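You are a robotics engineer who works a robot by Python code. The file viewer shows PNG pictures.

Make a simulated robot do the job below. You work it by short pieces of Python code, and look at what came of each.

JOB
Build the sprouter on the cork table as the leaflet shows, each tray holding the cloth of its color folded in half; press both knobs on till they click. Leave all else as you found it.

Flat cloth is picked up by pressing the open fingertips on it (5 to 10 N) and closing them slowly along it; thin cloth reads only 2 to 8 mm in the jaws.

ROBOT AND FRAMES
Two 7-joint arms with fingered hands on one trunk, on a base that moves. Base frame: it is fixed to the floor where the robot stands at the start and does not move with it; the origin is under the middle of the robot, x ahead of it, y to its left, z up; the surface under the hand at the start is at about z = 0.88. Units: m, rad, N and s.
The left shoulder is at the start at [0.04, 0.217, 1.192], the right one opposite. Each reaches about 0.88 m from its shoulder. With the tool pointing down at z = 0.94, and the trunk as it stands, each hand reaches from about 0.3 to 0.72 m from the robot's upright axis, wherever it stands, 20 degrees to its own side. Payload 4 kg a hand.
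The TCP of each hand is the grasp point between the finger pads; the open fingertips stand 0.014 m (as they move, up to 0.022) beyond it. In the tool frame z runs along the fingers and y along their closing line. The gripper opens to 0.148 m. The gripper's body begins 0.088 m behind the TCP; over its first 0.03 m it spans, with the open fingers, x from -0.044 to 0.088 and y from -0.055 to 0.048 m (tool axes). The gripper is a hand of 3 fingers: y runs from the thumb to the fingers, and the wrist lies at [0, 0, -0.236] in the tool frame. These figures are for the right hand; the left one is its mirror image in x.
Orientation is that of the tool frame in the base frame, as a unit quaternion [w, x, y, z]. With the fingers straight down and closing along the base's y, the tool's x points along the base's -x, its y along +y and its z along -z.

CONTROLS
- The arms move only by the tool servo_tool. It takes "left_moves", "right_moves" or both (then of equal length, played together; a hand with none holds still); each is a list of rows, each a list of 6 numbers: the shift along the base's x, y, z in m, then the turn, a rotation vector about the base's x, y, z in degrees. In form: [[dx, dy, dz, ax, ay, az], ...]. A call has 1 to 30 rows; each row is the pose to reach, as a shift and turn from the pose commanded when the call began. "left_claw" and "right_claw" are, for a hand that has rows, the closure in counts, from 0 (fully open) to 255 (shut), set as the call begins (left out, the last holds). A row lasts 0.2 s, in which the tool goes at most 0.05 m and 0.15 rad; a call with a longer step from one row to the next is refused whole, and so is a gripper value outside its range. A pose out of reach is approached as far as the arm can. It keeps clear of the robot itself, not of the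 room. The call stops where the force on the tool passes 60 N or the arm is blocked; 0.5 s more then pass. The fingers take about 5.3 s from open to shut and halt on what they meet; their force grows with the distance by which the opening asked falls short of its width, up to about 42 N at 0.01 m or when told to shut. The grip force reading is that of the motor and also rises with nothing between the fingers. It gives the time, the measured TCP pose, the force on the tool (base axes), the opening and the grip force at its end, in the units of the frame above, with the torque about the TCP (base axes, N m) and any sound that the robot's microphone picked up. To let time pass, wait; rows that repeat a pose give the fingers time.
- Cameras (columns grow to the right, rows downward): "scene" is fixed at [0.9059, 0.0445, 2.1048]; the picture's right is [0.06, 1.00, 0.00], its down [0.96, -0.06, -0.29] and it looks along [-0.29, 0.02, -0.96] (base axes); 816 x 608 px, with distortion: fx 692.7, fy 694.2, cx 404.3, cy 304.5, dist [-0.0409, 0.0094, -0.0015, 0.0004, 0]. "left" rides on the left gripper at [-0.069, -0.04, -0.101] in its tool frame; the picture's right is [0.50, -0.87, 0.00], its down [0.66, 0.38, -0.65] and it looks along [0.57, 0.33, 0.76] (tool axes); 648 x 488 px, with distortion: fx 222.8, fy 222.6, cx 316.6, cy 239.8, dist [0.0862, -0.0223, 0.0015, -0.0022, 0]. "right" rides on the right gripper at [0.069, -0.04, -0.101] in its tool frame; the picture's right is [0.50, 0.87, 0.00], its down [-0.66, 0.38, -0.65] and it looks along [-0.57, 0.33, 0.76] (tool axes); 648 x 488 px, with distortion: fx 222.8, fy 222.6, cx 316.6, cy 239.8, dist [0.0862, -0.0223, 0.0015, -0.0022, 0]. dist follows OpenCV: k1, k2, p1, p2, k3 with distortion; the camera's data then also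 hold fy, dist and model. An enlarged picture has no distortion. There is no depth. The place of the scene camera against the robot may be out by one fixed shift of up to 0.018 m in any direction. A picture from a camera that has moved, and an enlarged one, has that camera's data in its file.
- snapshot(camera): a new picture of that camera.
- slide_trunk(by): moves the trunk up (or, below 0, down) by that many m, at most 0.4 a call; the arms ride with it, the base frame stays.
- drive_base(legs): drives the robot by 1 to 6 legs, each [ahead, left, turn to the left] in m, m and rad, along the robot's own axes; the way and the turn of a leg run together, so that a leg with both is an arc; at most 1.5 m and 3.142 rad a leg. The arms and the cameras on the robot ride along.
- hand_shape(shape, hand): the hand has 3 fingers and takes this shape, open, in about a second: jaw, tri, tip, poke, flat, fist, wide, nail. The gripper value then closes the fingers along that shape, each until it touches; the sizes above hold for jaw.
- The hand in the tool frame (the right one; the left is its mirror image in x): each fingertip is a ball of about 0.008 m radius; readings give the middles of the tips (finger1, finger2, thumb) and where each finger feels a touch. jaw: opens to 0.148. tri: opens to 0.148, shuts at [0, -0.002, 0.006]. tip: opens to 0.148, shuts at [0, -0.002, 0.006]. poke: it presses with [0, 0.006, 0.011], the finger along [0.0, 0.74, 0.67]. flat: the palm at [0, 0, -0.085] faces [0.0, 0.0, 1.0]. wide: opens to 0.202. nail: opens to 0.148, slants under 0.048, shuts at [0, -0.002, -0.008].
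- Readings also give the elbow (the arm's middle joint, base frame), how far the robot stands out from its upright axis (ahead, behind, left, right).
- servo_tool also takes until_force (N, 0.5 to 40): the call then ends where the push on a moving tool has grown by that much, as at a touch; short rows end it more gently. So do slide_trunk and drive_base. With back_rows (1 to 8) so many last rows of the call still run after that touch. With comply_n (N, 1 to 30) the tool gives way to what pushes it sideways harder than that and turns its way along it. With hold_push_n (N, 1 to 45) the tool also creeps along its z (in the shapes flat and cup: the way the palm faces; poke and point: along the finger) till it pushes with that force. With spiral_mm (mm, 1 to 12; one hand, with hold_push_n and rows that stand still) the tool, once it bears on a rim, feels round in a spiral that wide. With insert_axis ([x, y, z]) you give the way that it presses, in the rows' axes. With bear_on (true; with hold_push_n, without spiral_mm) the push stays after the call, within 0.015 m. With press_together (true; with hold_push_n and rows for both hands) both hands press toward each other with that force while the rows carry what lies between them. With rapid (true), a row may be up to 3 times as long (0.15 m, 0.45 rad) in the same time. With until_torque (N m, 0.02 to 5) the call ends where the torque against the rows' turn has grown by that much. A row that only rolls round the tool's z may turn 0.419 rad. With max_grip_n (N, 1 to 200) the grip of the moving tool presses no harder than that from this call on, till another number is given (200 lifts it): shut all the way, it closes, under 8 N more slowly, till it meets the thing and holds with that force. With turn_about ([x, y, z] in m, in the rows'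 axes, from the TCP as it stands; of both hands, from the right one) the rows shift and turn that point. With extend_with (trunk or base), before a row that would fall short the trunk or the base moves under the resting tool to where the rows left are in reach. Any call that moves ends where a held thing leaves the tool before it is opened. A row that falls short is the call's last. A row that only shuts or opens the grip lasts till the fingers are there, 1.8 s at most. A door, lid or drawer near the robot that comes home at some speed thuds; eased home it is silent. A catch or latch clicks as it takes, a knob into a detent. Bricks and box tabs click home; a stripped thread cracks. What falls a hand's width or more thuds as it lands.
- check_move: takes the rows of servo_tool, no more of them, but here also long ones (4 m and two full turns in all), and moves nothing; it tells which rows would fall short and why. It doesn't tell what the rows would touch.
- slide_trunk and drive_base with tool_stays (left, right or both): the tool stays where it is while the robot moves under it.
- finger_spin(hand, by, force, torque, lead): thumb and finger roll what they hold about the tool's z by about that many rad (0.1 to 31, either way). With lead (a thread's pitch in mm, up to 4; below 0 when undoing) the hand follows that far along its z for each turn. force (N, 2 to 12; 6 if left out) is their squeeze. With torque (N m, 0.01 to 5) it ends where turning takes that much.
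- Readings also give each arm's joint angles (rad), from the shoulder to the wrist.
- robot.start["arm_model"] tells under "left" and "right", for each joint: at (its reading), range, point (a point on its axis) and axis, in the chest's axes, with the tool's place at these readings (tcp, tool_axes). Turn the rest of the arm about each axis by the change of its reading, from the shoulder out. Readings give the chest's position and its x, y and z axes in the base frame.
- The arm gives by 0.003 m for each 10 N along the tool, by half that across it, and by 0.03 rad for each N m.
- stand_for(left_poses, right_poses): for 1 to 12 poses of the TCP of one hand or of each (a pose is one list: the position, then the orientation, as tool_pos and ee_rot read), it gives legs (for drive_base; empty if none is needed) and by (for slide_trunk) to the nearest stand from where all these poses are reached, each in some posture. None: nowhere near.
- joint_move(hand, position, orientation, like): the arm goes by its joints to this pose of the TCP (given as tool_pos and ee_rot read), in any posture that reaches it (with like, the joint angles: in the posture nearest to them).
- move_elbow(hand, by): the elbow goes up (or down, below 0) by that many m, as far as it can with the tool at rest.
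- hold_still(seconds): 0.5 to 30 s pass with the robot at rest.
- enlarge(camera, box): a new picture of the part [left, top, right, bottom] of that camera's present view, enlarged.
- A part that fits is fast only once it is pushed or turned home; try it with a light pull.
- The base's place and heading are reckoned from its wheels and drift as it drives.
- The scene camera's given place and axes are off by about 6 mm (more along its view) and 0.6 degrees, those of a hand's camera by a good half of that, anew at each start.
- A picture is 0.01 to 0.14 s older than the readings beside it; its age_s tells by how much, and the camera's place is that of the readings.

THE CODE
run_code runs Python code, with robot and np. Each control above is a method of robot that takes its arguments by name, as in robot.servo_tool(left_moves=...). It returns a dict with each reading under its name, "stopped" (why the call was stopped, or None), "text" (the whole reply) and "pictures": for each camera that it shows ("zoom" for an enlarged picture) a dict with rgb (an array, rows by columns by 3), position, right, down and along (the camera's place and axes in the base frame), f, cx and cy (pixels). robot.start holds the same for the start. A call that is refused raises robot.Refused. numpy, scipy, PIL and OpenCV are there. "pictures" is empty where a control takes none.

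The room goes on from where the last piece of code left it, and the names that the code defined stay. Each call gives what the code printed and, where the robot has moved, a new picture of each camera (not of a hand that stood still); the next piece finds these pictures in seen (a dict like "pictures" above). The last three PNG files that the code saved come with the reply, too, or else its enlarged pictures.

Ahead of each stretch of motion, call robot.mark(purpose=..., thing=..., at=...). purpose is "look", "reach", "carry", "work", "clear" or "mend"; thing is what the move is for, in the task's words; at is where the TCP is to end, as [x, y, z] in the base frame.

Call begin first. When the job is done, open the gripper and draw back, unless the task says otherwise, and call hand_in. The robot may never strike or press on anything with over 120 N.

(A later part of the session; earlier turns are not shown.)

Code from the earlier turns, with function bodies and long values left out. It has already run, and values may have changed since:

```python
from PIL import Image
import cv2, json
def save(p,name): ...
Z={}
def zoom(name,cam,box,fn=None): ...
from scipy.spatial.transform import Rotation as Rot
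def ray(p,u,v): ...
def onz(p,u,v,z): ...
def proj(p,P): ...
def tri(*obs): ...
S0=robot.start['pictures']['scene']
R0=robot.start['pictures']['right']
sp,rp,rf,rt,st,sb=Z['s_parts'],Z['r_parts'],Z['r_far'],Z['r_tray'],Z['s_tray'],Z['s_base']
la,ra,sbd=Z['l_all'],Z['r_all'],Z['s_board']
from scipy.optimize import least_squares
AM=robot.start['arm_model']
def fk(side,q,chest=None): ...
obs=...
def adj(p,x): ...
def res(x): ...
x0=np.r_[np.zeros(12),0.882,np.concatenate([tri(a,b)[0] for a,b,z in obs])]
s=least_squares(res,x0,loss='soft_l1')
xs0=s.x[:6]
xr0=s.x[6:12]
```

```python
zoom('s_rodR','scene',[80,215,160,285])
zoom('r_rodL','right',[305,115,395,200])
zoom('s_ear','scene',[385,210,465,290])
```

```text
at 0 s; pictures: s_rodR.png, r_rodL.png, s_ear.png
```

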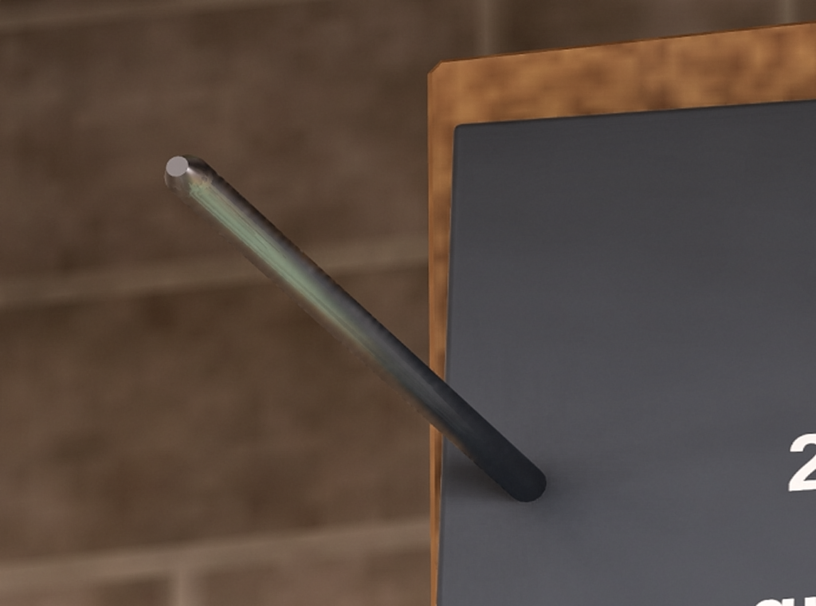

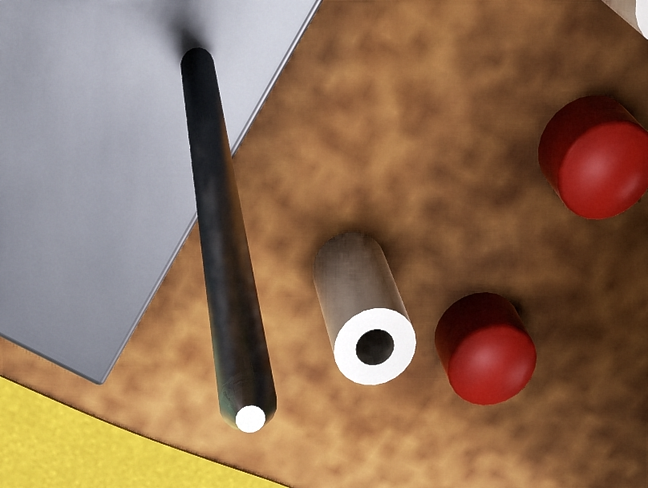

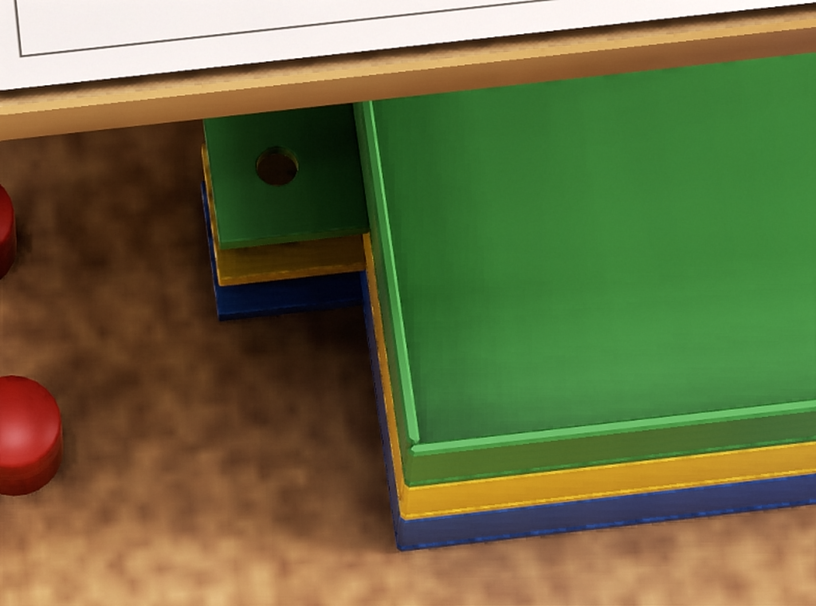

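```python
def SC(p): return adj(p,xs0)
def RC(p): return adj(p,xr0)
ZT=0.884
srr,rrl,se=SC(Z['s_rodR']),RC(Z['r_rodL']),SC(Z['s_ear'])
bR=onz(srr,528,484,0.897); print('rodR base',bR)
for z in (1.05,1.06,1.07,1.08): print(' tipR',onz(srr,177,166,z),' tipL',onz(rrl,250,418,z))
print('rodL base',onz(rrl,196,62,0.897),onz(SC(sp),147,441,0.897))
print('rod dia',np.linalg.norm(onz(rrl,218,400,1.055)-onz(rrl,277,400,1.055)),'tip dia',np.linalg.norm(onz(rrl,235,418,1.065)-onz(rrl,265,418,1.065)))
print('spacer od',np.linalg.norm(onz(rrl,333,346,0.933)-onz(rrl,416,346,0.933)),'id',np.linalg.norm(onz(rrl,355,346,0.933)-onz(rrl,393,346,0.933)))
print('knob dia',np.linalg.norm(onz(SC(sp),385,350,0.905)-onz(SC(sp),451,350,0.905)))
print('knob A',tri((SC(sp),417.5,346),(RC(rp),355,251)),'B',tri((SC(sp),448.5,482),(rrl,492,362)))
print('plate',[onz(SC(sb),*uv,0.897) for uv in [(139,241),(730,200),(744,454),(131,499)]])
print('ear hole',onz(se,277,166,0.936),np.linalg.norm(onz(se,255,166,0.936)-onz(se,298,166,0.936)),'other',onz(SC(st),701,260,0.936))
print('ear corners',onz(se,219,243,0.936),onz(se,366,228,0.936))
print('tray top corners',onz(se,411,451,0.956),onz(SC(st),703,392,0.956),onz(RC(rt),630,332,0.956), 'inner',onz(se,419,441,0.956))
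for v,uv in (('green bottom',(408,487)),('yellow bottom',(403,520)),('blue bottom',(399,550))):
    o,d=ray(se,*uv); print(v,o+d*(0.4942-o[0])/d[0])
S0c=SC(S0)
for nm,pts in dict(green=[(144,333),(280,320),(286,456),(142,473)],yellow=[(308,313),(443,301),(458,438),(317,452)],blue=[(470,296),(603,283),(626,416),(488,432)]).items():
    print(nm,[onz(S0c,*uv,ZT)[:2] for uv in pts])
print('table',[onz(S0c,*uv,ZT)[:2] for uv in [(123,223),(126,489),(649,426),(604,206)]])
print('E,F',onz(S0c,465,330,0.933),onz(S0c,471,382,0.933))
for nm,uv in dict(shelf_bl=(37,178),shelf_fl=(62,378),shelf_flb=(62,388),shelf_fr=(574,323)).items():
    print(nm,[onz(SC(sbd),*uv,z) for z in (1.18,1.2,1.22)])
sf=SC(Z['s_front'])
for uv in [(385,303),(560,285),(425,312),(583,297),(313,325),(352,331),(385,335)]: print(uv,[onz(sf,*uv,z)[:2] for z in (0.8,0.6,0.3,0.05)])
```

```text
rodR base [ 0.4468 -0.4113  0.897 ]
 tipR [ 0.4362 -0.422   1.05  ]  tipL [ 0.4515 -0.0649  1.05  ]
 tipR [ 0.4407 -0.4174  1.06  ]  tipL [ 0.4475 -0.0684  1.06  ]
 tipR [ 0.4451 -0.4128  1.07  ]  tipL [ 0.4434 -0.0719  1.07  ]
 tipR [ 0.4496 -0.4082  1.08  ]  tipL [ 0.4394 -0.0754  1.08  ]
rodL base [ 0.4405 -0.0748  0.897 ] [ 0.4388 -0.0754  0.897 ]
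rod dia 0.009112944197990653 tip dia 0.0044277458430426785
spacer od 0.020624195766414683 id 0.009442400094077884
knob dia 0.02443130137595746
knob A (array([0.4094, 0.0256, 0.9022]), [0.0008, 0.0008]) B (array([0.4634, 0.0351, 0.9028]), [0.0003, 0.0003])
plate [array([ 0.3619, -0.432 ,  0.897 ]), array([ 0.3544, -0.0585,  0.897 ]), array([ 0.5242, -0.0538,  0.897 ]), array([ 0.532 , -0.4266,  0.897 ])]
ear hole [0.414  0.1025 0.936 ] 0.010359663836666472 other [0.3931 0.4354 0.936 ]
ear corners [0.4332 0.0875 0.936 ] [0.4313 0.1229 0.936 ]
tray top corners [0.4957 0.1288 0.956 ] [0.4772 0.4199 0.956 ] [0.3116 0.4081 0.956 ] inner [0.4933 0.1308 0.956 ]
green bottom [0.4942 0.1292 0.9265]
yellow bottom [0.4942 0.1287 0.9024]
blue bottom [0.4942 0.1285 0.8797]
green [array([ 0.564 , -0.3903]), array([ 0.5529, -0.1403]), array([ 0.7988, -0.1317]), array([ 0.815 , -0.3821])]
yellow [array([ 0.5424, -0.0886]), array([0.5333, 0.1613]), array([0.7846, 0.1693]), array([ 0.7949, -0.0776])]
blue [array([0.5264, 0.2121]), array([0.5151, 0.4634]), array([0.7641, 0.47  ]), array([0.7773, 0.2227])]
table [array([ 0.3425, -0.4426]), array([ 0.8407, -0.4087]), array([0.7842, 0.5084]), array([0.359 , 0.4876])]
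E,F [0.6034 0.1921 0.933 ] [0.696  0.1949 0.933 ]
shelf_bl [array([0.2977, 0.0213, 1.18  ]), array([0.3108, 0.0222, 1.2   ]), array([0.3239, 0.0231, 1.22  ])]
shelf_fl [array([0.5003, 0.0362, 1.18  ]), array([0.5091, 0.0368, 1.2   ]), array([0.5178, 0.0373, 1.22  ])]
shelf_flb [array([0.5098, 0.0358, 1.18  ]), array([0.5184, 0.0364, 1.2   ]), array([0.5269, 0.037 , 1.22  ])]
shelf_fr [array([0.4725, 0.4955, 1.18  ]), array([0.4819, 0.4862, 1.2   ]), array([0.4912, 0.4769, 1.22  ])]
(385, 303) [array([ 0.8328, -0.2201]), array([ 0.8215, -0.2634]), array([ 0.8046, -0.3284]), array([ 0.7905, -0.3826])]
(560, 285) [array([ 0.8278, -0.1046]), array([ 0.8158, -0.1303]), array([ 0.7977, -0.1688]), array([ 0.7827, -0.2009])]
(425, 312) [array([ 0.8401, -0.1937]), array([ 0.8299, -0.233 ]), array([ 0.8146, -0.292 ]), array([ 0.8019, -0.3411])]
(583, 297) [array([ 0.8364, -0.0895]), array([ 0.8257, -0.1129]), array([ 0.8096, -0.148 ]), array([ 0.7962, -0.1773])]
(313, 325) [array([ 0.8442, -0.2672]), array([ 0.8346, -0.3177]), array([ 0.8203, -0.3935]), array([ 0.8084, -0.4567])]
(352, 331) [array([ 0.8495, -0.2415]), array([ 0.8407, -0.2881]), array([ 0.8276, -0.3581]), array([ 0.8167, -0.4163])]
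(385, 335) [array([ 0.8532, -0.2199]), array([ 0.8451, -0.2632]), array([ 0.8328, -0.3281]), array([ 0.8226, -0.3823])]
at 0 s; pictures: none, as the robot has not moved
```

```python
p=SC(zoom('s_arm','scene',[0,0,360,270]))
st0=robot.start
def chestT(r):
    return np.array(r['chest position']),np.array(r['chest axes']).T
def qR(q): return Rot.from_quat([q[1],q[2],q[3],q[0]]).as_matrix()
def Rq(R):
    q=Rot.from_matrix(R).as_quat(); return [q[3],q[0],q[1],q[2]]
c,Rc=chestT(st0)
tcp,Rt,pts,axs=fk('right',st0['right_joint angles'])
print(c+Rc@tcp, st0['right_tool_pos'])
W=(Rc@pts.T).T+c
im=p['rgb'].copy()
T=np.array(st0['right_tool_pos']);Rr=qR(st0['right_ee_rot'])
def circ(P,r,col=(255,0,0)):
    uv=proj(p,P); d=(P-p['position'])@p['along']; cv2.circle(im,tuple(int(a) for a in uv),int(r*p['f']/d),col,1)
circ(W[3],0.07);circ(W[4],0.05);circ(T+Rr@[0,0,-0.236],0.06);circ(T+Rr@[0,0,-0.18],0.04,(0,255,0));circ(T+Rr@[0,0,-0.11],0.05,(0,255,0))
for f in st0['right_fingertips']: circ(T+Rr@f,0.008,(255,255,0))
circ(T+Rr@[0.069,-0.04,-0.101],0.015,(0,0,255))
Image.fromarray(im).save('a.png')
zoom('s_hand','scene',[205,130,335,270])
```

```text
[ 0.4385 -0.0928  1.1436] [0.4429, -0.092, 1.1413]
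at 0 s; pictures: s_arm.png, a.png, s_hand.png
```

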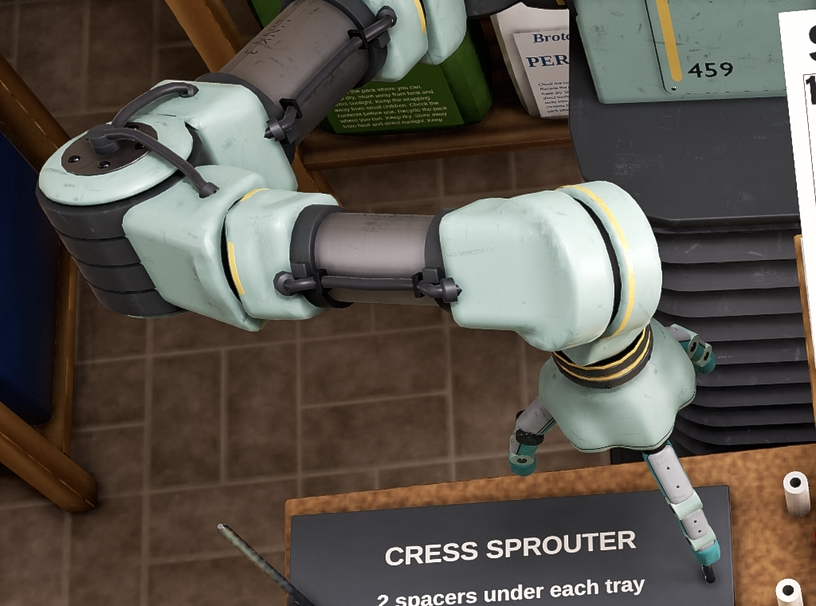

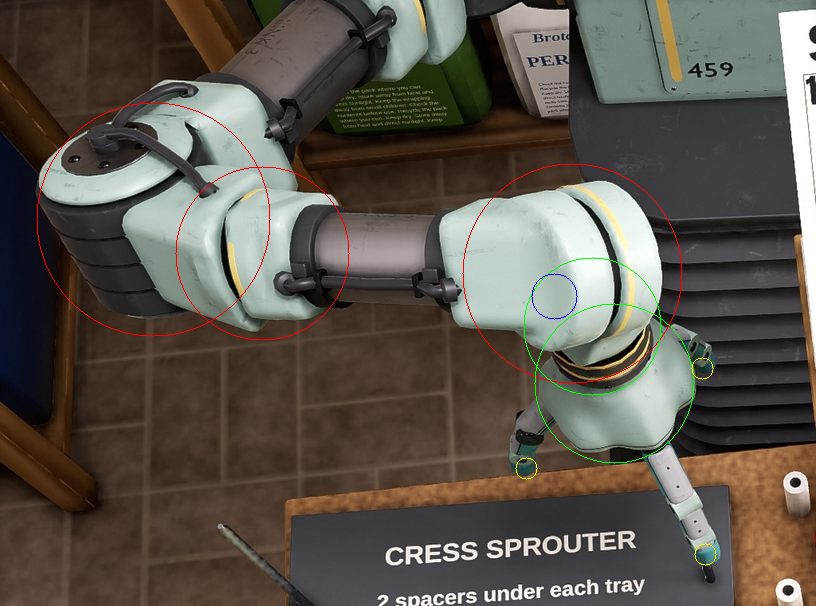

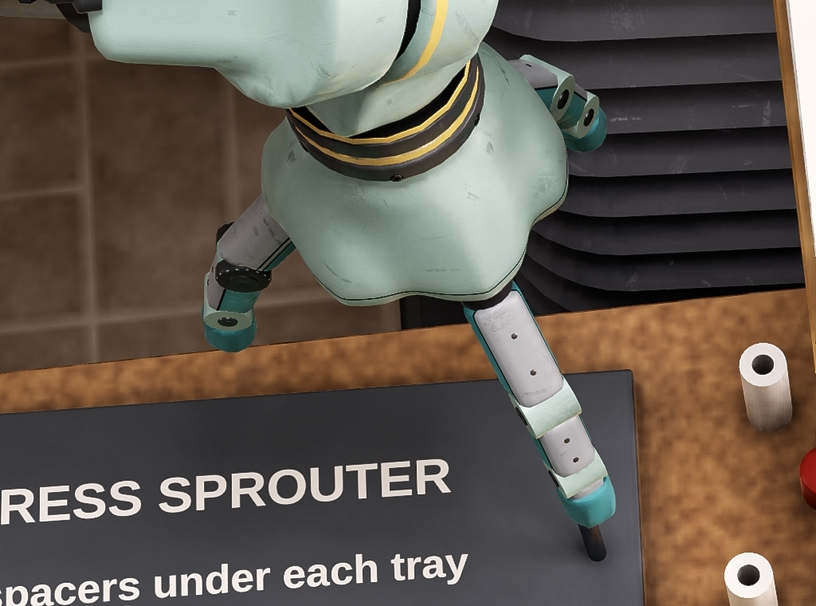

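```python
from scipy.interpolate import CubicSpline, PchipInterpolator
from scipy.spatial.transform import Slerp
D=np.deg2rad
def Rz(a): return Rot.from_euler('z',a,degrees=True).as_matrix()
def Rv(v,a): v=np.array(v,float); return Rot.from_rotvec(v/np.linalg.norm(v)*D(a)).as_matrix()
RD=np.diag([-1.,1,-1])
def ori(yaw,tilt=0,az=0):
    "tool down, turned by yaw about z; wrist leaning by tilt toward azimuth az"
    d=np.array([np.cos(D(az)),np.sin(D(az)),0]); return Rv(np.cross([0,0,1],d),tilt)@Rz(yaw)@RD
last=robot.start
def pose(side,r=None):
    r=r or last; return np.array(r[side+'_tool_pos'],float),qR(r[side+'_ee_rot'])
def claw(w): return int(round(np.clip(255*(1-w/0.148),0,255)))
def path(wps,n=None,vmax=0.04,wmax=0.12,minrows=2,ease=True):
    "wps: list of dict side->(p,R); returns list of dict side->(p,R), smooth through the waypoints"
    sides=list(wps[0]); seg=[]
    for a,b in zip(wps[:-1],wps[1:]):
        seg.append(max(1e-4,max(max(np.linalg.norm(b[s][0]-a[s][0])/vmax,Rot.from_matrix(b[s][1]@a[s][1].T).magnitude()/wmax) for s in sides)))
    T=np.r_[0,np.cumsum(seg)]
    n=n or max(minrows,int(np.ceil(T[-1]*1.05+(2 if ease else 0))))
    while True:
        k=np.arange(n)+0.5
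        w=np.minimum(1,np.minimum(k,n-k)/2.0) if ease else np.ones(n)
        u=np.cumsum(w)/w.sum()*T[-1]; u[-1]=T[-1]
        out=[{} for _ in u]
        for s in sides:
            P=PchipInterpolator(T,np.array([x[s][0] for x in wps]))(u)
            Rs=Slerp(T,Rot.from_matrix(np.array([x[s][1] for x in wps])))(np.clip(u,0,T[-1])).as_matrix()
            for i in range(n): out[i][s]=(P[i],Rs[i])
        ok=all(np.linalg.norm(b[s][0]-a[s][0])<0.049 and Rot.from_matrix(b[s][1]@a[s][1].T).magnitude()<0.145 for a,b in zip([wps[0]]+out[:-1],out) for s in sides)
        if ok: return out
        n+=1
def rows(tr,start):
    return {s+'_moves':[[*map(float,x[s][0]-start[s][0]),*map(float,np.rad2deg(Rot.from_matrix(x[s][1]@start[s][1].T).as_rotvec()))] for x in tr] for s in start}
def here(*sides): return {s:pose(s) for s in sides}
LOG=[]
def took(r,show=True):
    global last
    last={**last,**r}; LOG.append(last)
    if show:
        print('t',r.get('t'),'stopped:',r.get('stopped'))
        for s in ('left','right'):
            if s+'_tool_pos' in r: print(' ',s,r[s+'_tool_pos'],'F',r.get(s+'_force'),'M',r.get(s+'_moment'),'w',r.get(s+'_gripper_width'),'g',r.get(s+'_finger_force'))
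        known=('_tool_pos','_ee_rot','_force','_moment','_gripper_width','_shape','_fingertips','_joint angles','_elbow','t:','trunk travel','robot x','stands out','chest ')
        for l in r['text'].split('\n'):
            h=l.split(':')[0]
            if not(l.startswith('t:') or any(h.endswith(k) or h.startswith(k) for k in known)): print('  |',l)
    return r
def ik(side,q0,p,R,c,Rc,qref=None,it=60):
    m=AM[side];lo,hi=np.array(m['range']).T;q=np.array(q0,float)
    pc=Rc.T@(p-c);Rg=Rc.T@R
    for _ in range(it):
        t,Rt,pts,ax=fk(side,q)
        e=np.r_[pc-t,0.3*Rot.from_matrix(Rg@Rt.T).as_rotvec()]
        if np.linalg.norm(e)<2e-4: break
        J=np.vstack([np.cross(ax,t-pts).T,0.3*ax.T])
        w=np.clip(np.minimum(q-lo,hi-q)/0.3,0.05,1)
        dq=w*(J.T@np.linalg.solve((J*w)@J.T+1e-4*np.eye(6),e))
        q=np.clip(q+dq*min(1,0.2/max(1e-9,np.abs(dq).max())),lo+0.02,hi-0.02)
    return q,np.linalg.norm(e)
def hand_spheres(side,p,R,w):
    sx=1 if side=='right' else -1; S=[]
    for z,r in((-0.12,0.035),(-0.15,0.036),(-0.19,0.036),(-0.236,0.056)): S.append(([0,0,z],r,'body%d'%(-z*1000)))
    for a in range(30,390,60): S.append(([0.034*np.cos(D(a)),0.034*np.sin(D(a)),-0.105],0.018,'palm'))
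    S.append(([sx*0.069,-0.04,-0.108],0.02,'cam'))
    rt=0.008+w/2
    for a,nm in((30,'f'),(150,'f'),(270,'thumb')):
        d=np.array([np.cos(D(a)),np.sin(D(a)),0]); b=np.array([0.036,-0.098]); t=np.array([rt,0.006])
        L=np.linalg.norm(t-b); h=np.sqrt(max(0,0.058**2-(L/2)**2)); nrm=np.array([(t-b)[1],-(t-b)[0]])/L
        k=(b+t)/2+h*nrm
        for u in(0.33,0.66,1): x=b+(k-b)*u; S.append((d*x[0]+[0,0,x[1]],0.011,nm+'k'))
        for u in(0.33,0.66): x=k+(t-k)*u; S.append((d*x[0]+[0,0,x[1]],0.009,nm+'d'))
        S.append((d*rt+[0,0,0.006],0.008,nm+'tip'))
    return [(p+R@np.array(c),r,n) for c,r,n in S]
def arm_spheres(side,q,c,Rc):
    _,_,pts,_=fk(side,q); W=(Rc@pts.T).T+c; S=[(W[3],0.08,'elbow')]
    for u in(0.25,0.5,0.75): S.append((W[3]+(W[5]-W[3])*u,0.05,'forearm')); S.append((W[1]+(W[3]-W[1])*u,0.06,'upper'))
    return S
TA=3.6
def box(c,h,yaw=0): return ('box',np.array(c,float),np.array(h,float),Rz(yaw))
def cyl(x,y,z0,z1,r): return ('cyl',np.array([x,y]),z0,z1,r)
def sd(o,P):
    if o[0]=='box':
        q=np.abs(o[3].T@(P-o[1]))-o[2]; return np.linalg.norm(np.maximum(q,0))+min(q.max(),0)
    q=np.array([np.linalg.norm(P[:2]-o[1])-o[4],abs(P[2]-(o[2]+o[3])/2)-(o[3]-o[2])/2]); return np.linalg.norm(np.maximum(q,0))+min(q.max(),0)
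RODS={'R':np.array([0.4468,-0.4113]),'L':np.array([0.4400,-0.0750])};ZTIP=1.075
SP=dict(A=np.array([0.3715,0.0014]),B=np.array([0.4667,-0.008]),C=np.array([0.6108,-0.1045]),D=np.array([0.7304,-0.1025]),E=np.array([0.6033,0.1911]),F=np.array([0.696,0.1945]))
KN=dict(A=np.array([0.4094,0.0256]),B=np.array([0.4634,0.0351]))
OB={'shelf':box([0.397,0.254,1.19],[0.105,0.228,0.012],TA),'post1':box([0.318,0.036,1.03],[0.011,0.011,0.15],TA),'post2':box([0.2915,0.4583,1.03],[0.011,0.011,0.15],TA),
 'leaflet':('box',np.array([0.408,0.25,1.325]),np.array([0.004,0.215,0.152]),Rz(TA)@Rv([0,1,0],-35)),
 'table':box([0.563,0.033,0.442],[0.25,0.46,0.442],TA),'plate':box([0.443,-0.243,0.89],[0.085,0.187,0.007],1.2),'stack':box([0.4035,0.269,0.922],[0.083,0.146,0.038],TA)}
for k,v in RODS.items(): OB['rod'+k]=cyl(*v,0.89,ZTIP,0.004)
for k,v in SP.items(): OB['sp'+k]=cyl(*v,ZT,0.933,0.01)
for k,v in KN.items(): OB['kn'+k]=cyl(*v,ZT,0.905,0.012)
def clear(tr,widths,skip=(),r=None,thr=0.03,toW=lambda P:P,q0=None,ch=None):
    r=r or last; c,Rc=ch or chestT(r); best={}; qs={}
    for s in tr[0]:
        q=np.array(q0[s] if q0 else r[s+'_joint angles']); emax=0
        ws=widths[s] if isinstance(widths,dict) else widths
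        w=r[s+'_gripper_width'] if not isinstance(ws,tuple) else ws[0]; wt=ws if not isinstance(ws,tuple) else ws[1]
        for i,x in enumerate(tr):
            w+=np.clip(wt-w,-0.0056,0.0056)
            q,e=ik(s,q,*x[s],c,Rc); emax=max(emax,e)
            for P,rad,n in hand_spheres(s,*x[s],w)+arm_spheres(s,q,c,Rc):
                P=toW(P)
                for k,o in OB.items():
                    if k in skip: continue
                    d=sd(o,P)-rad
                    if d<best.get((s,k),(thr,))[0]: best[(s,k)]=(round(float(d),3),n,i)
        print(s,'ik err',round(emax,4),'q',q.round(2)); qs[s]=q
    print(' clear:',{k[0][0]+'-'+k[1]:v for k,v in best.items()}); return qs
RA=ori(60,15,-90); up=-RA[:,2]
gA=np.r_[SP['A'],0.921]+0.006*up
w1=[here('right'),{'right':(np.array([0.385,-0.075,1.135]),ori(40,10,-90))},{'right':(gA+0.13*up,RA)},{'right':(gA+0.06*up,RA)}]
tr1=path(w1,n=18); print(len(tr1)); qs=clear(tr1,0.045)
tr2=path([tr1[-1],{'right':(gA,RA)}]); clear(tr2,(0.045,0.045),q0=qs)
print(robot.check_move(**rows(tr1,here('right')))['text'])
```

```text
18
right ik err 0.0002 q [ 1.54  0.47 -1.46  2.18 -2.09  1.69  1.72]
 clear: {'r-shelf': (0.02, 'fk', 11), 'r-rodL': (-0.001, 'thumbk', 14)}
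right ik err 0.0001 q [ 1.43  0.43 -1.54  2.15 -2.21  1.62  1.76]
 clear: {'r-rodL': (0.013, 'thumbk', 0), 'r-post1': (0.021, 'palm', 3), 'r-spA': (0.01, 'ftip', 2), 'r-knA': (0.023, 'thumbtip', 3), 'r-table': (0.025, 'ftip', 3)}
every row is in reach
right fingertips at the last pose, as now bent (base frame): [[0.299, -0.054, 0.97], [0.37, 0.064, 1.002], [0.441, -0.054, 0.969]]
at 0 s; pictures: scene
```

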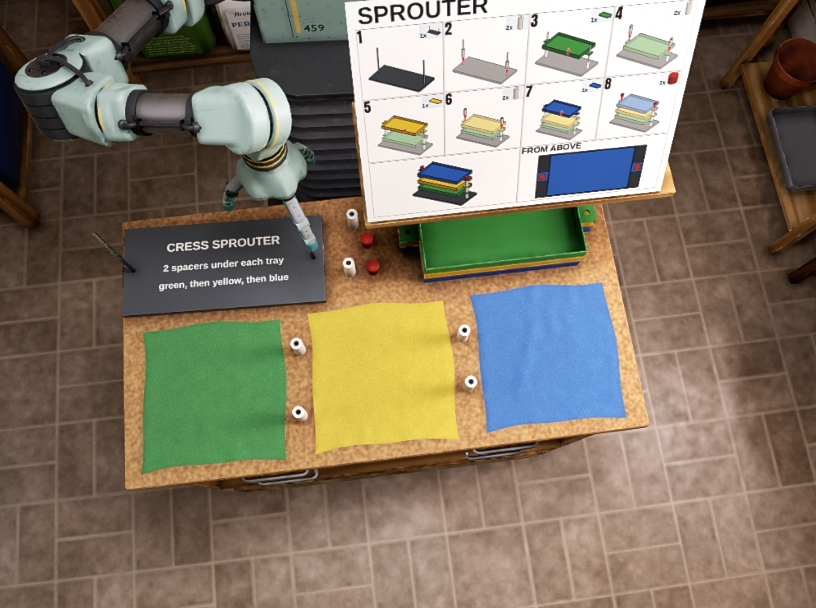

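```python
def hclear(side,p,R,w,skip=(),OBs=None):
    b=(1,)
    for P,rad,n in hand_spheres(side,p,R,w):
        for k,o in (OBs or OB).items():
            if k in skip: continue
            d=sd(o,P)-rad
            if d<b[0]: b=(round(float(d),4),k,n)
    return b
near={k:OB[k] for k in('shelf','post1','leaflet','rodL','spB','stack')}
out=[]
for yaw in (-60,-40,-20,0,20,35,50,65,80,95):
  for tilt,az in ((10,-90),(12,-90),(15,-90),(12,-110),(15,-110),(12,-70)):
    R=ori(yaw,tilt,az);u=-R[:,2];g=np.r_[SP['A'],0.921]+0.006*u
    b=min(hclear('right',g+h*u+np.array([-0.012,0,0])*min(1,h/0.1),R,0.045,OBs=near) for h in(0,0.03,0.06,0.09,0.12,0.15,0.18))
    out.append((b,yaw,tilt,az))
for o in sorted(out,reverse=True)[:12]: print(o)
```

```text
((0.0176, 'post1', 'palm'), 50, 15, -90)
((0.017, 'shelf', 'fk'), 35, 12, -70)
((0.0164, 'post1', 'palm'), 35, 15, -90)
((0.0139, 'rodL', 'thumbk'), 65, 15, -90)
((0.0132, 'post1', 'fd'), 20, 15, -90)
((0.0124, 'post1', 'palm'), 50, 15, -110)
((0.0124, 'post1', 'palm'), 50, 12, -90)
((0.0124, 'post1', 'fd'), 20, 12, -70)
((0.0122, 'post1', 'fd'), 20, 12, -90)
((0.0121, 'post1', 'palm'), 35, 12, -90)
((0.0117, 'shelf', 'fk'), 65, 12, -90)
((0.011, 'post1', 'fk'), 20, 10, -90)
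at 0 s; pictures: none, as the robot has not moved
```

```python
RA=ori(45,14,-88); up=-RA[:,2]
gA=np.r_[SP['A'],0.921]+0.006*up
w1=[here('right'),{'right':(np.array([0.375,-0.07,1.135]),ori(32,10,-88))},{'right':(gA+0.13*up+[-0.012,0,0],RA)},{'right':(gA+0.055*up+[-0.006,0,0],RA)}]
tr1=path(w1,n=20); qs=clear(tr1,0.045)
PIC=[]
def keep(r,tag):
    for k,p in r['pictures'].items(): PIC.append(dict(tag=tag,cam=k,p=p,r={a:b for a,b in r.items() if a!='pictures'}))
keep(robot.start,'start')
robot.mark(purpose='reach',thing='first spacer',at=list(map(float,gA)))
r=took(robot.servo_tool(**rows(tr1,here('right')),right_claw=claw(0.045)));keep(r,'preA')
print(r['text']); print(tr1[-1]['right'][0],Rq(RA))
```

```text
right ik err 0.0002 q [ 1.52  0.45 -1.45  2.18 -2.11  1.73  1.99]
 clear: {'r-shelf': (0.02, 'fk', 12), 'r-rodL': (0.019, 'thumbk', 19), 'r-post1': (0.025, 'palm', 19)}
t 5.3 stopped: None
  left [0.2577, 0.1794, 1.2395] F [0.1, -0.1, -0.2] M [0.02, 0.02, 0.0] w 0.1479 g 0.0
  right [0.3653, -0.014, 0.9815] F [0.2, 1.3, -0.4] M [-0.24, 0.04, 0.01] w 0.0447 g 0.1
  | right joints allow a turn about the tool's z of: [1.571, -5.061]
t: 5.3
left_tool_pos: [0.2577, 0.1794, 1.2395]
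left_ee_rot: [0.001, 0.0, 1.0, 0.0]
left_force: [0.1, -0.1, -0.2]
left_moment: [0.02, 0.02, 0.0]
left_gripper_width: 0.1479
left_finger_force: 0.0
left_shape: jaw
left_fingertips: [[-0.0706, 0.0409, 0.0062], [0.071, 0.0407, 0.0063], [0.0005, -0.0822, 0.0061]]
left_joint angles: [-0.49, 2.384, 1.379, 2.185, -1.269, 1.97, -0.848]
left_elbow: [0.18, 0.446, 1.441]
right_tool_pos: [0.3653, -0.014, 0.9815]
right_ee_rot: [0.042, -0.377, 0.918, 0.113]
right_force: [0.2, 1.3, -0.4]
right_moment: [-0.24, 0.04, 0.01]
right_gripper_width: 0.0447
right_finger_force: 0.1
right_shape: jaw
right_fingertips: [[0.0266, 0.015, 0.006], [-0.0259, 0.0151, 0.0061], [-0.0002, -0.0307, 0.0064]]
right_joint angles: [1.525, 0.449, -1.44, 2.197, -2.112, 1.738, 2.005]
right_elbow: [0.382, -0.348, 1.18]
right joints allow a turn about the tool's z of: [1.571, -5.061]
trunk travel left (down, up): [-0.362, 0.143]
robot x, y, heading: [0.0003, -0.0014, -0.005]
stands out: [0.46, 0.28, 0.52, 0.41]
chest position: [0.0043, 0.0007, 1.1907]
chest axes: [[1.0, 0.0, -0.0036], [0.0, 1.0, -0.0006], [0.0036, 0.0006, 1.0]]
[ 0.366  -0.0133  0.9802] [np.float64(0.04267954360972744), np.float64(-0.379830968090862), np.float64(0.9169930745742614), np.float64(0.11415162468956427)]
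at 5 s; pictures: scene, right
```

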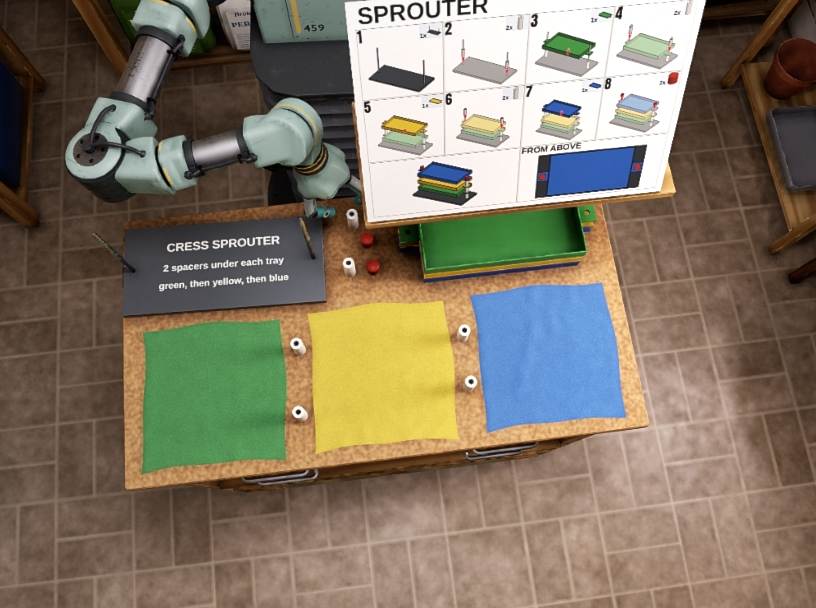

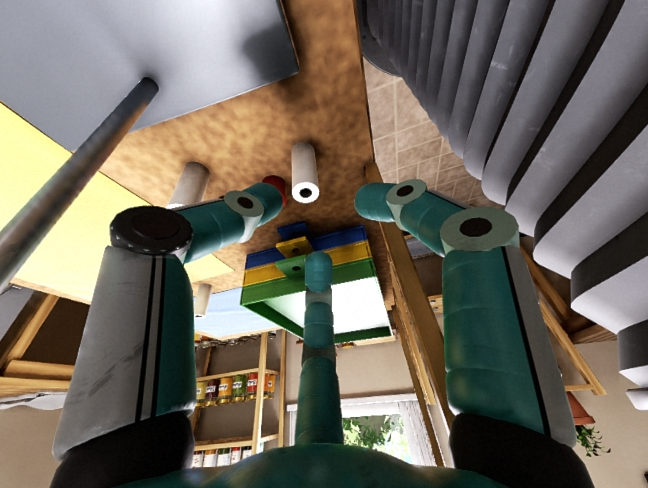

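```python
zoom('r1_A','right',[255,125,355,215])
zoom('s1_rodL','scene',[285,195,385,280])
zoom('r1_tray','right',[220,210,420,360])
```

```text
at 5 s; pictures: r1_A.png, s1_rodL.png, r1_tray.png
```

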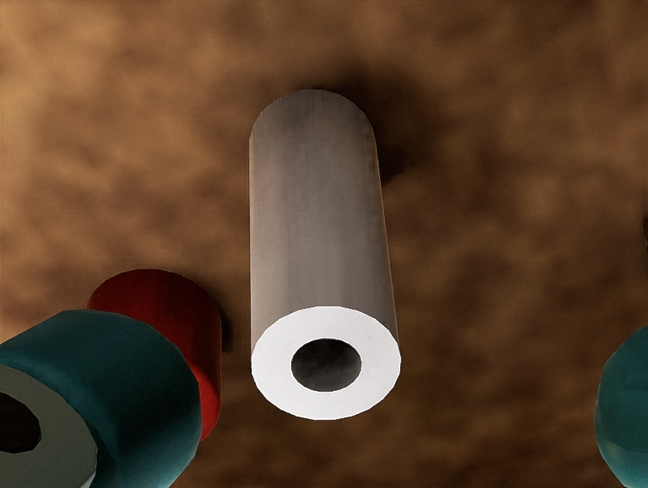

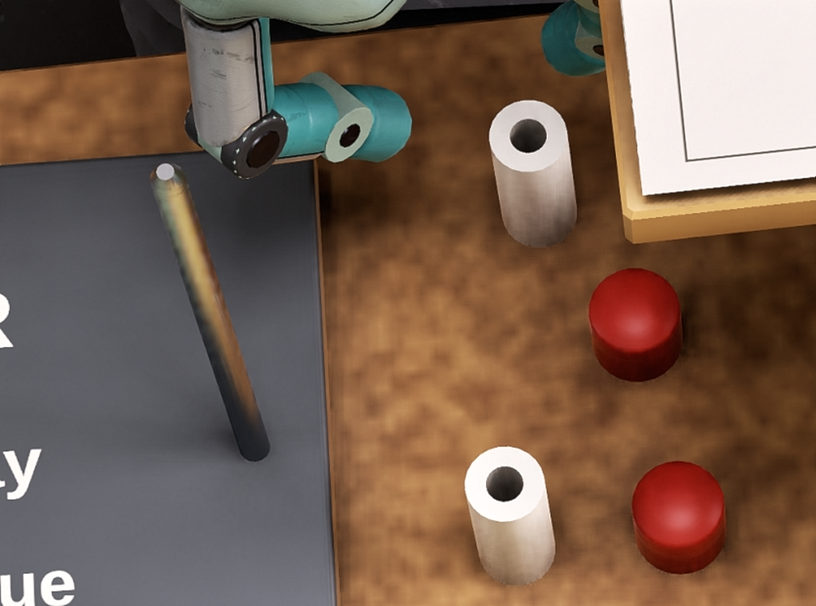

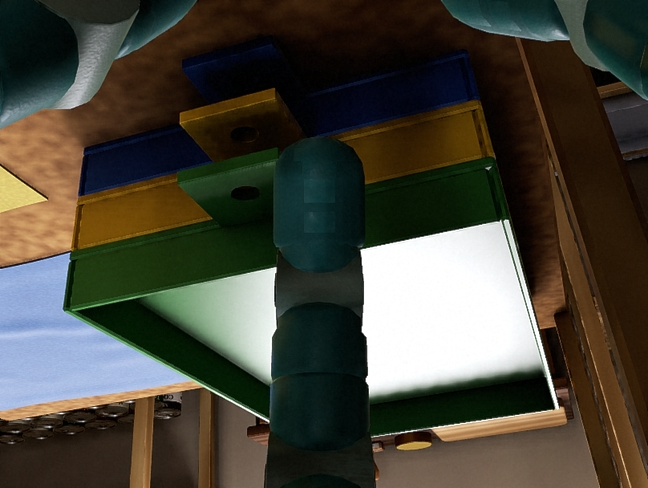

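```python
from scipy.sparse import lil_matrix
OBS=[]; PRI=[]; STAND=0
def ob(p,cam,name,u,v,sig=None,stand=None):
    OBS.append(dict(p={k:x for k,x in p.items() if k!='rgb'},cam=cam,name=name,uv=np.array([u,v],float),sig=sig or 1.5,stand=STAND if stand is None else stand,shot=(cam,tuple(np.round(p['position'],4)),tuple(np.round(p['along'],4)))))
CAL={'scene':xs0.copy(),'right':np.zeros(6),'left':np.zeros(6)}; ST={0:np.zeros(4)}; STC={0:np.zeros(2)}; PT={}
def standT(k,x=None):
    x=ST[k] if x is None else x; R=Rz(np.rad2deg(x[2])); c=np.r_[STC[k],0]
    return R,c-R@c+np.array([x[0],x[1],x[3]])
def cam(p,name,stand=None,cal=None,stx=None,shot=None):
    "calibrated camera in the true (start) frame"
    x=CAL[name] if cal is None else cal
    if name=='scene': return adj(p,x)
    B=np.array([p['right'],p['down'],p['along']]).T
    if shot is not None: x=x+shot
    q=adj(p,np.r_[B@x[:3],B@x[3:6]])
    R,t=standT(STAND if stand is None else stand,stx)
    q['position']=R@q['position']+t
    for k in('right','down','along'): q[k]=R@q[k]
    return q
def W2O(p,R=None):
    A,t=standT(STAND); return A.T@(np.array(p)-t) if R is None else (A.T@(np.array(p)-t),A.T@R)
def O2W(p,R=None):
    A,t=standT(STAND); return A@np.array(p)+t if R is None else (A@np.array(p)+t,A@R)
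def solve(show=(),worst=4):
    names=sorted({o['name'] for o in OBS}); shots=sorted({o['shot'] for o in OBS if o['cam']!='scene'}); stands=[k for k in ST if k]
    for n in names:
        if n not in PT:
            oo=[(cam(o['p'],o['cam'],o['stand']),*o['uv']) for o in OBS if o['name']==n]
            PT[n]=tri(*oo)[0] if len({o['shot'] for o in OBS if o['name']==n})>1 else onz(*oo[0],0.93)
    I={};x0=[]
    def add(k,v): I[k]=np.arange(len(x0),len(x0)+len(v)); x0.extend(v)
    for k in CAL: add(k,CAL[k])
    for k in stands: add(('st',k),ST[k])
    for k in shots: add(k,SHOT.get(k,np.zeros(6)))
    for n in names: add(('p',n),PT[n])
    terms=[]
    terms.append(([I['scene']],lambda a:a/np.r_[[0.012]*3,[0.008]*3]))
    for k in('left','right'): terms.append(([I[k]],lambda a:a/np.r_[[0.002]*3,[0.004]*3]))
    for k in stands: terms.append(([I[('st',k)]],lambda a:a/np.array([0.05,0.05,0.05,0.0007])))
    for k in shots: terms.append(([I[k]],lambda a:a/np.r_[[0.0004]*3,[0.0012]*3]))
    for ns,f in PRI:
        if all(n in names for n in ns): terms.append(([I[('p',n)] for n in ns],f))
    n0=len(terms)
    for o in OBS:
        if o['cam']=='scene': terms.append(([I['scene'],I[('p',o['name'])]],lambda a,P,o=o:(proj(cam(o['p'],'scene',cal=a),P)-o['uv'])/o['sig']))
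        elif o['stand']: terms.append(([I[o['cam']],I[o['shot']],I[('st',o['stand'])],I[('p',o['name'])]],lambda a,s,t,P,o=o:(proj(cam(o['p'],o['cam'],o['stand'],a,t,s),P)-o['uv'])/o['sig']))
        else: terms.append(([I[o['cam']],I[o['shot']],I[('p',o['name'])]],lambda a,s,P,o=o:(proj(cam(o['p'],o['cam'],0,a,None,s),P)-o['uv'])/o['sig']))
    x=np.array(x0,float)
    for it in range(5):
        H=np.zeros((len(x),len(x)));g=np.zeros(len(x));E=[]
        for ix,f in terms:
            a=[x[i] for i in ix]; e=np.atleast_1d(f(*a)).astype(float); J=[]
            for m,i in enumerate(ix):
                for j in range(len(i)):
                    b=[v.copy() for v in a]; b[m][j]+=1e-6; J.append((np.atleast_1d(f(*b))-e)/1e-6)
            J=np.array(J).T; al=np.concatenate(ix); w=1/max(1,np.linalg.norm(e)/3); E.append(e)
            H[np.ix_(al,al)]+=w*J.T@J; g[al]+=w*J.T@e
        H+=np.eye(len(x))*10; dx=-np.linalg.solve(H,g); x+=dx
        if np.abs(dx).max()<3e-5: break
    C=np.linalg.inv(H)
    for k in CAL: CAL[k]=x[I[k]]
    for k in stands: ST[k]=x[I[('st',k)]]
    for k in shots: SHOT[k]=x[I[k]]
    for n in names: PT[n]=x[I[('p',n)]]
    for k in CAL: print(k,CAL[k])
    if STAND: print('stand',STAND,ST[STAND],np.sqrt(np.diag(C)[I[('st',STAND)]]))
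    for n in show: print(' ',n,PT[n],'+-',np.sqrt(np.diag(C)[I[('p',n)]]))
    bad=sorted([(round(float(np.linalg.norm(e)),1),o['name'],o['cam']) for e,o in zip(E[n0:],OBS)],reverse=True)[:worst]; print('worst',bad)
SHOT={}
sf=Z['s_front'];rrl=Z['r_rodL'];srr=Z['s_rodR'];se=Z['s_ear'];r1A=Z['r1_A'];s1=Z['s1_rodL'];r1t=Z['r1_tray'];R1=PIC[-1]['p'] if PIC[-1]['cam']=='right' else PIC[-2]['p']
for p,c,L in [(sp,'scene',dict(pl_nL=(188,229),earL=(624,314))),(s1,'scene',dict(A=(528,135.5),B=(504.5,484),tipL=(165,171.5),baseL=(254,447))),
 (sb,'scene',dict(pl_fL=(744,454),y1=(689,494),g2=(606,511),C=(654,582))),(st,'scene',dict(y2=(213,560))),(se,'scene',dict(tr_fL=(411,451))),(sf,'scene',dict(y4=(582,227),g3=(499,244),D=(533,109))),
 (srr,'scene',dict(tipR=(177,166),baseR=(528,484))),(sbd,'scene',dict(E=(223,553))),
 (rp,'right',dict(A=(400,158),earL=(493,368),pl_nL=(288,9),pl_fL=(86,366))),(rrl,'right',dict(B=(374,346.5),tipL=(250,418),baseL=(196,62))),(rt,'right',dict(tr_fL=(186,352),tr_nR=(630,332))),
 (rf,'right',dict(y1=(218,88),y2=(510,222),y4=(112,316),g3=(54,301),g2=(143,60),D=(96,301),C=(149,191),E=(492,331))),
 (r1A,'right',dict(A=(326,364.5))),(r1t,'right',dict(earL=(245,193),tr_fL=(64,309),tr_nR=(559,409)))]:
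    for n,uv in L.items(): ob(p,c,n,*uv)
ob(R1,'right','pl_nL',298,71,1.0)
# foot of spacer A: centre of the foot circle from its visible arc
ob(r1A,'right','Afoot',312.5,143,2.5); ob(s1,'scene','Afoot',538.5,211.5,2)
for n in('y1','y2','y4','g2'): PRI.append(((n,'g3'),lambda a,b:(a[2]-b[2])/0.0007))
PRI.append((('Afoot','g3'),lambda a,b:(a[2]-b[2]+0.001)/0.0015))
for n in 'BCDEF': PRI.append(((n,'A'),lambda a,b:(a[2]-b[2])/0.0002))
PRI.append((('A','Afoot'),lambda a,b:(a-b)[:2]/0.0002))
for s_ in 'LR': PRI.append((('tip'+s_,'base'+s_),lambda a,b:(a-b)[:2]/0.0003))
for a_,b_ in(('tipL','tipR'),('baseL','baseR'),('baseL','pl_nL'),('baseL','pl_fL'),('tr_fL','tr_nR')): PRI.append(((a_,b_),lambda a,b:(a[2]-b[2])/0.0003))
solve(show=['A','Afoot','B','C','D','E','tipL','tipR','baseL','earL','tr_fL','tr_nR','g3'])
```

```text
scene [-0.0067  0.0098  0.      0.0109 -0.0075  0.0013]
right [-0.0023  0.0021  0.0035  0.0003 -0.0009 -0.0006]
left [0. 0. 0. 0. 0. 0.]
  A [0.3766 0.0005 0.9355] +- [0.0013 0.0018 0.0026]
  Afoot [0.3766 0.0004 0.8851] +- [0.0013 0.0018 0.0031]
  B [ 0.4713 -0.0086  0.9355] +- [0.0013 0.0018 0.0026]
  C [ 0.6137 -0.1042  0.9355] +- [0.0018 0.0018 0.0026]
  D [ 0.7323 -0.1022  0.9355] +- [0.0023 0.0021 0.0026]
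  E [0.6063 0.1886 0.9355] +- [0.0023 0.0031 0.0026]
  tipL [ 0.4449 -0.0746  1.078 ] +- [0.0012 0.0015 0.0022]
  tipR [ 0.4533 -0.4068  1.0779] +- [0.0017 0.0019 0.0022]
  baseL [ 0.4449 -0.0748  0.9002] +- [0.0012 0.0015 0.0029]
  earL [0.4189 0.1007 0.9384] +- [0.0014 0.0023 0.0025]
  tr_fL [0.4988 0.127  0.9575] +- [0.0016 0.0024 0.0024]
  tr_nR [0.3168 0.4065 0.9576] +- [0.0024 0.0045 0.0024]
  g3 [ 0.8076 -0.1305  0.8866] +- [0.0027 0.0023 0.003 ]
worst [(80.0, 'pl_nL', 'right'), (2.0, 'tr_fL', 'right'), (1.1, 'pl_nL', 'scene'), (0.9, 'tr_fL', 'right')]
at 5 s; pictures: none, as the robot has not moved
```

```python
print([(x['tag'],x['cam']) for x in PIC], seen.keys())
OBS[:]=[o for o in OBS if not(o['name']=='pl_nL' and o['uv'][0]==298)]
R1=seen['right']; ob(R1,'right','pl_nL',298,71,1.0); ob(R1,'right','baseL',150,85,1.5)
solve(show=['A','Afoot','B','C','D','E','tipL','tipR','baseL','earL','tr_fL','tr_nR','g3'])
# fingertip check of the hand camera
T,Rr=pose('right')
im=R1['rgb'].copy(); im=cv2.resize(im[150:310,220:430],None,fx=4,fy=4,interpolation=cv2.INTER_CUBIC)
for f in last['right_fingertips']:
    for c_,col in((R1,(255,0,0)),(cam(R1,'right'),(255,255,0))):
        P=T+Rr@f; uv=(proj(c_,P)+0.5-[220,150])*4; d=(P-c_['position'])@c_['along']; cv2.circle(im,tuple(int(a) for a in uv),int(4*0.008*222.8/d),col,1)
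Image.fromarray(im).save('a.png')
```

```text
[('start', 'scene'), ('start', 'right'), ('start', 'left')] dict_keys(['scene', 'right', 'left'])
scene [-0.0057  0.0103 -0.0001  0.0105 -0.0066  0.001 ]
right [-0.0021  0.0022  0.0035  0.0001 -0.0011 -0.0006]
left [0. 0. 0. 0. 0. 0.]
  A [0.3766 0.0007 0.9355] +- [0.0012 0.0014 0.0023]
  Afoot [0.3765 0.0006 0.8851] +- [0.0012 0.0014 0.0026]
  B [ 0.4714 -0.0085  0.9355] +- [0.0013 0.0014 0.0023]
  C [ 0.6138 -0.104   0.9355] +- [0.0017 0.0016 0.0023]
  D [ 0.7324 -0.102   0.9355] +- [0.0022 0.002  0.0023]
  E [0.6064 0.1887 0.9355] +- [0.0022 0.0025 0.0023]
  tipL [ 0.4449 -0.0744  1.078 ] +- [0.0011 0.0012 0.0022]
  tipR [ 0.4532 -0.4067  1.078 ] +- [0.0016 0.0019 0.0022]
  baseL [ 0.445  -0.0746  0.9006] +- [0.0012 0.0012 0.0026]
  earL [0.4189 0.1009 0.9385] +- [0.0014 0.0017 0.0023]
  tr_fL [0.4988 0.1272 0.9575] +- [0.0016 0.0018 0.0023]
  tr_nR [0.3169 0.4065 0.9576] +- [0.0022 0.0039 0.0023]
  g3 [ 0.8076 -0.1304  0.8868] +- [0.0025 0.0022 0.0027]
worst [(2.0, 'tr_fL', 'right'), (0.9, 'tr_nR', 'right'), (0.9, 'tr_fL', 'right'), (0.7, 'pl_nL', 'scene')]
at 5 s; pictures: a.png
```

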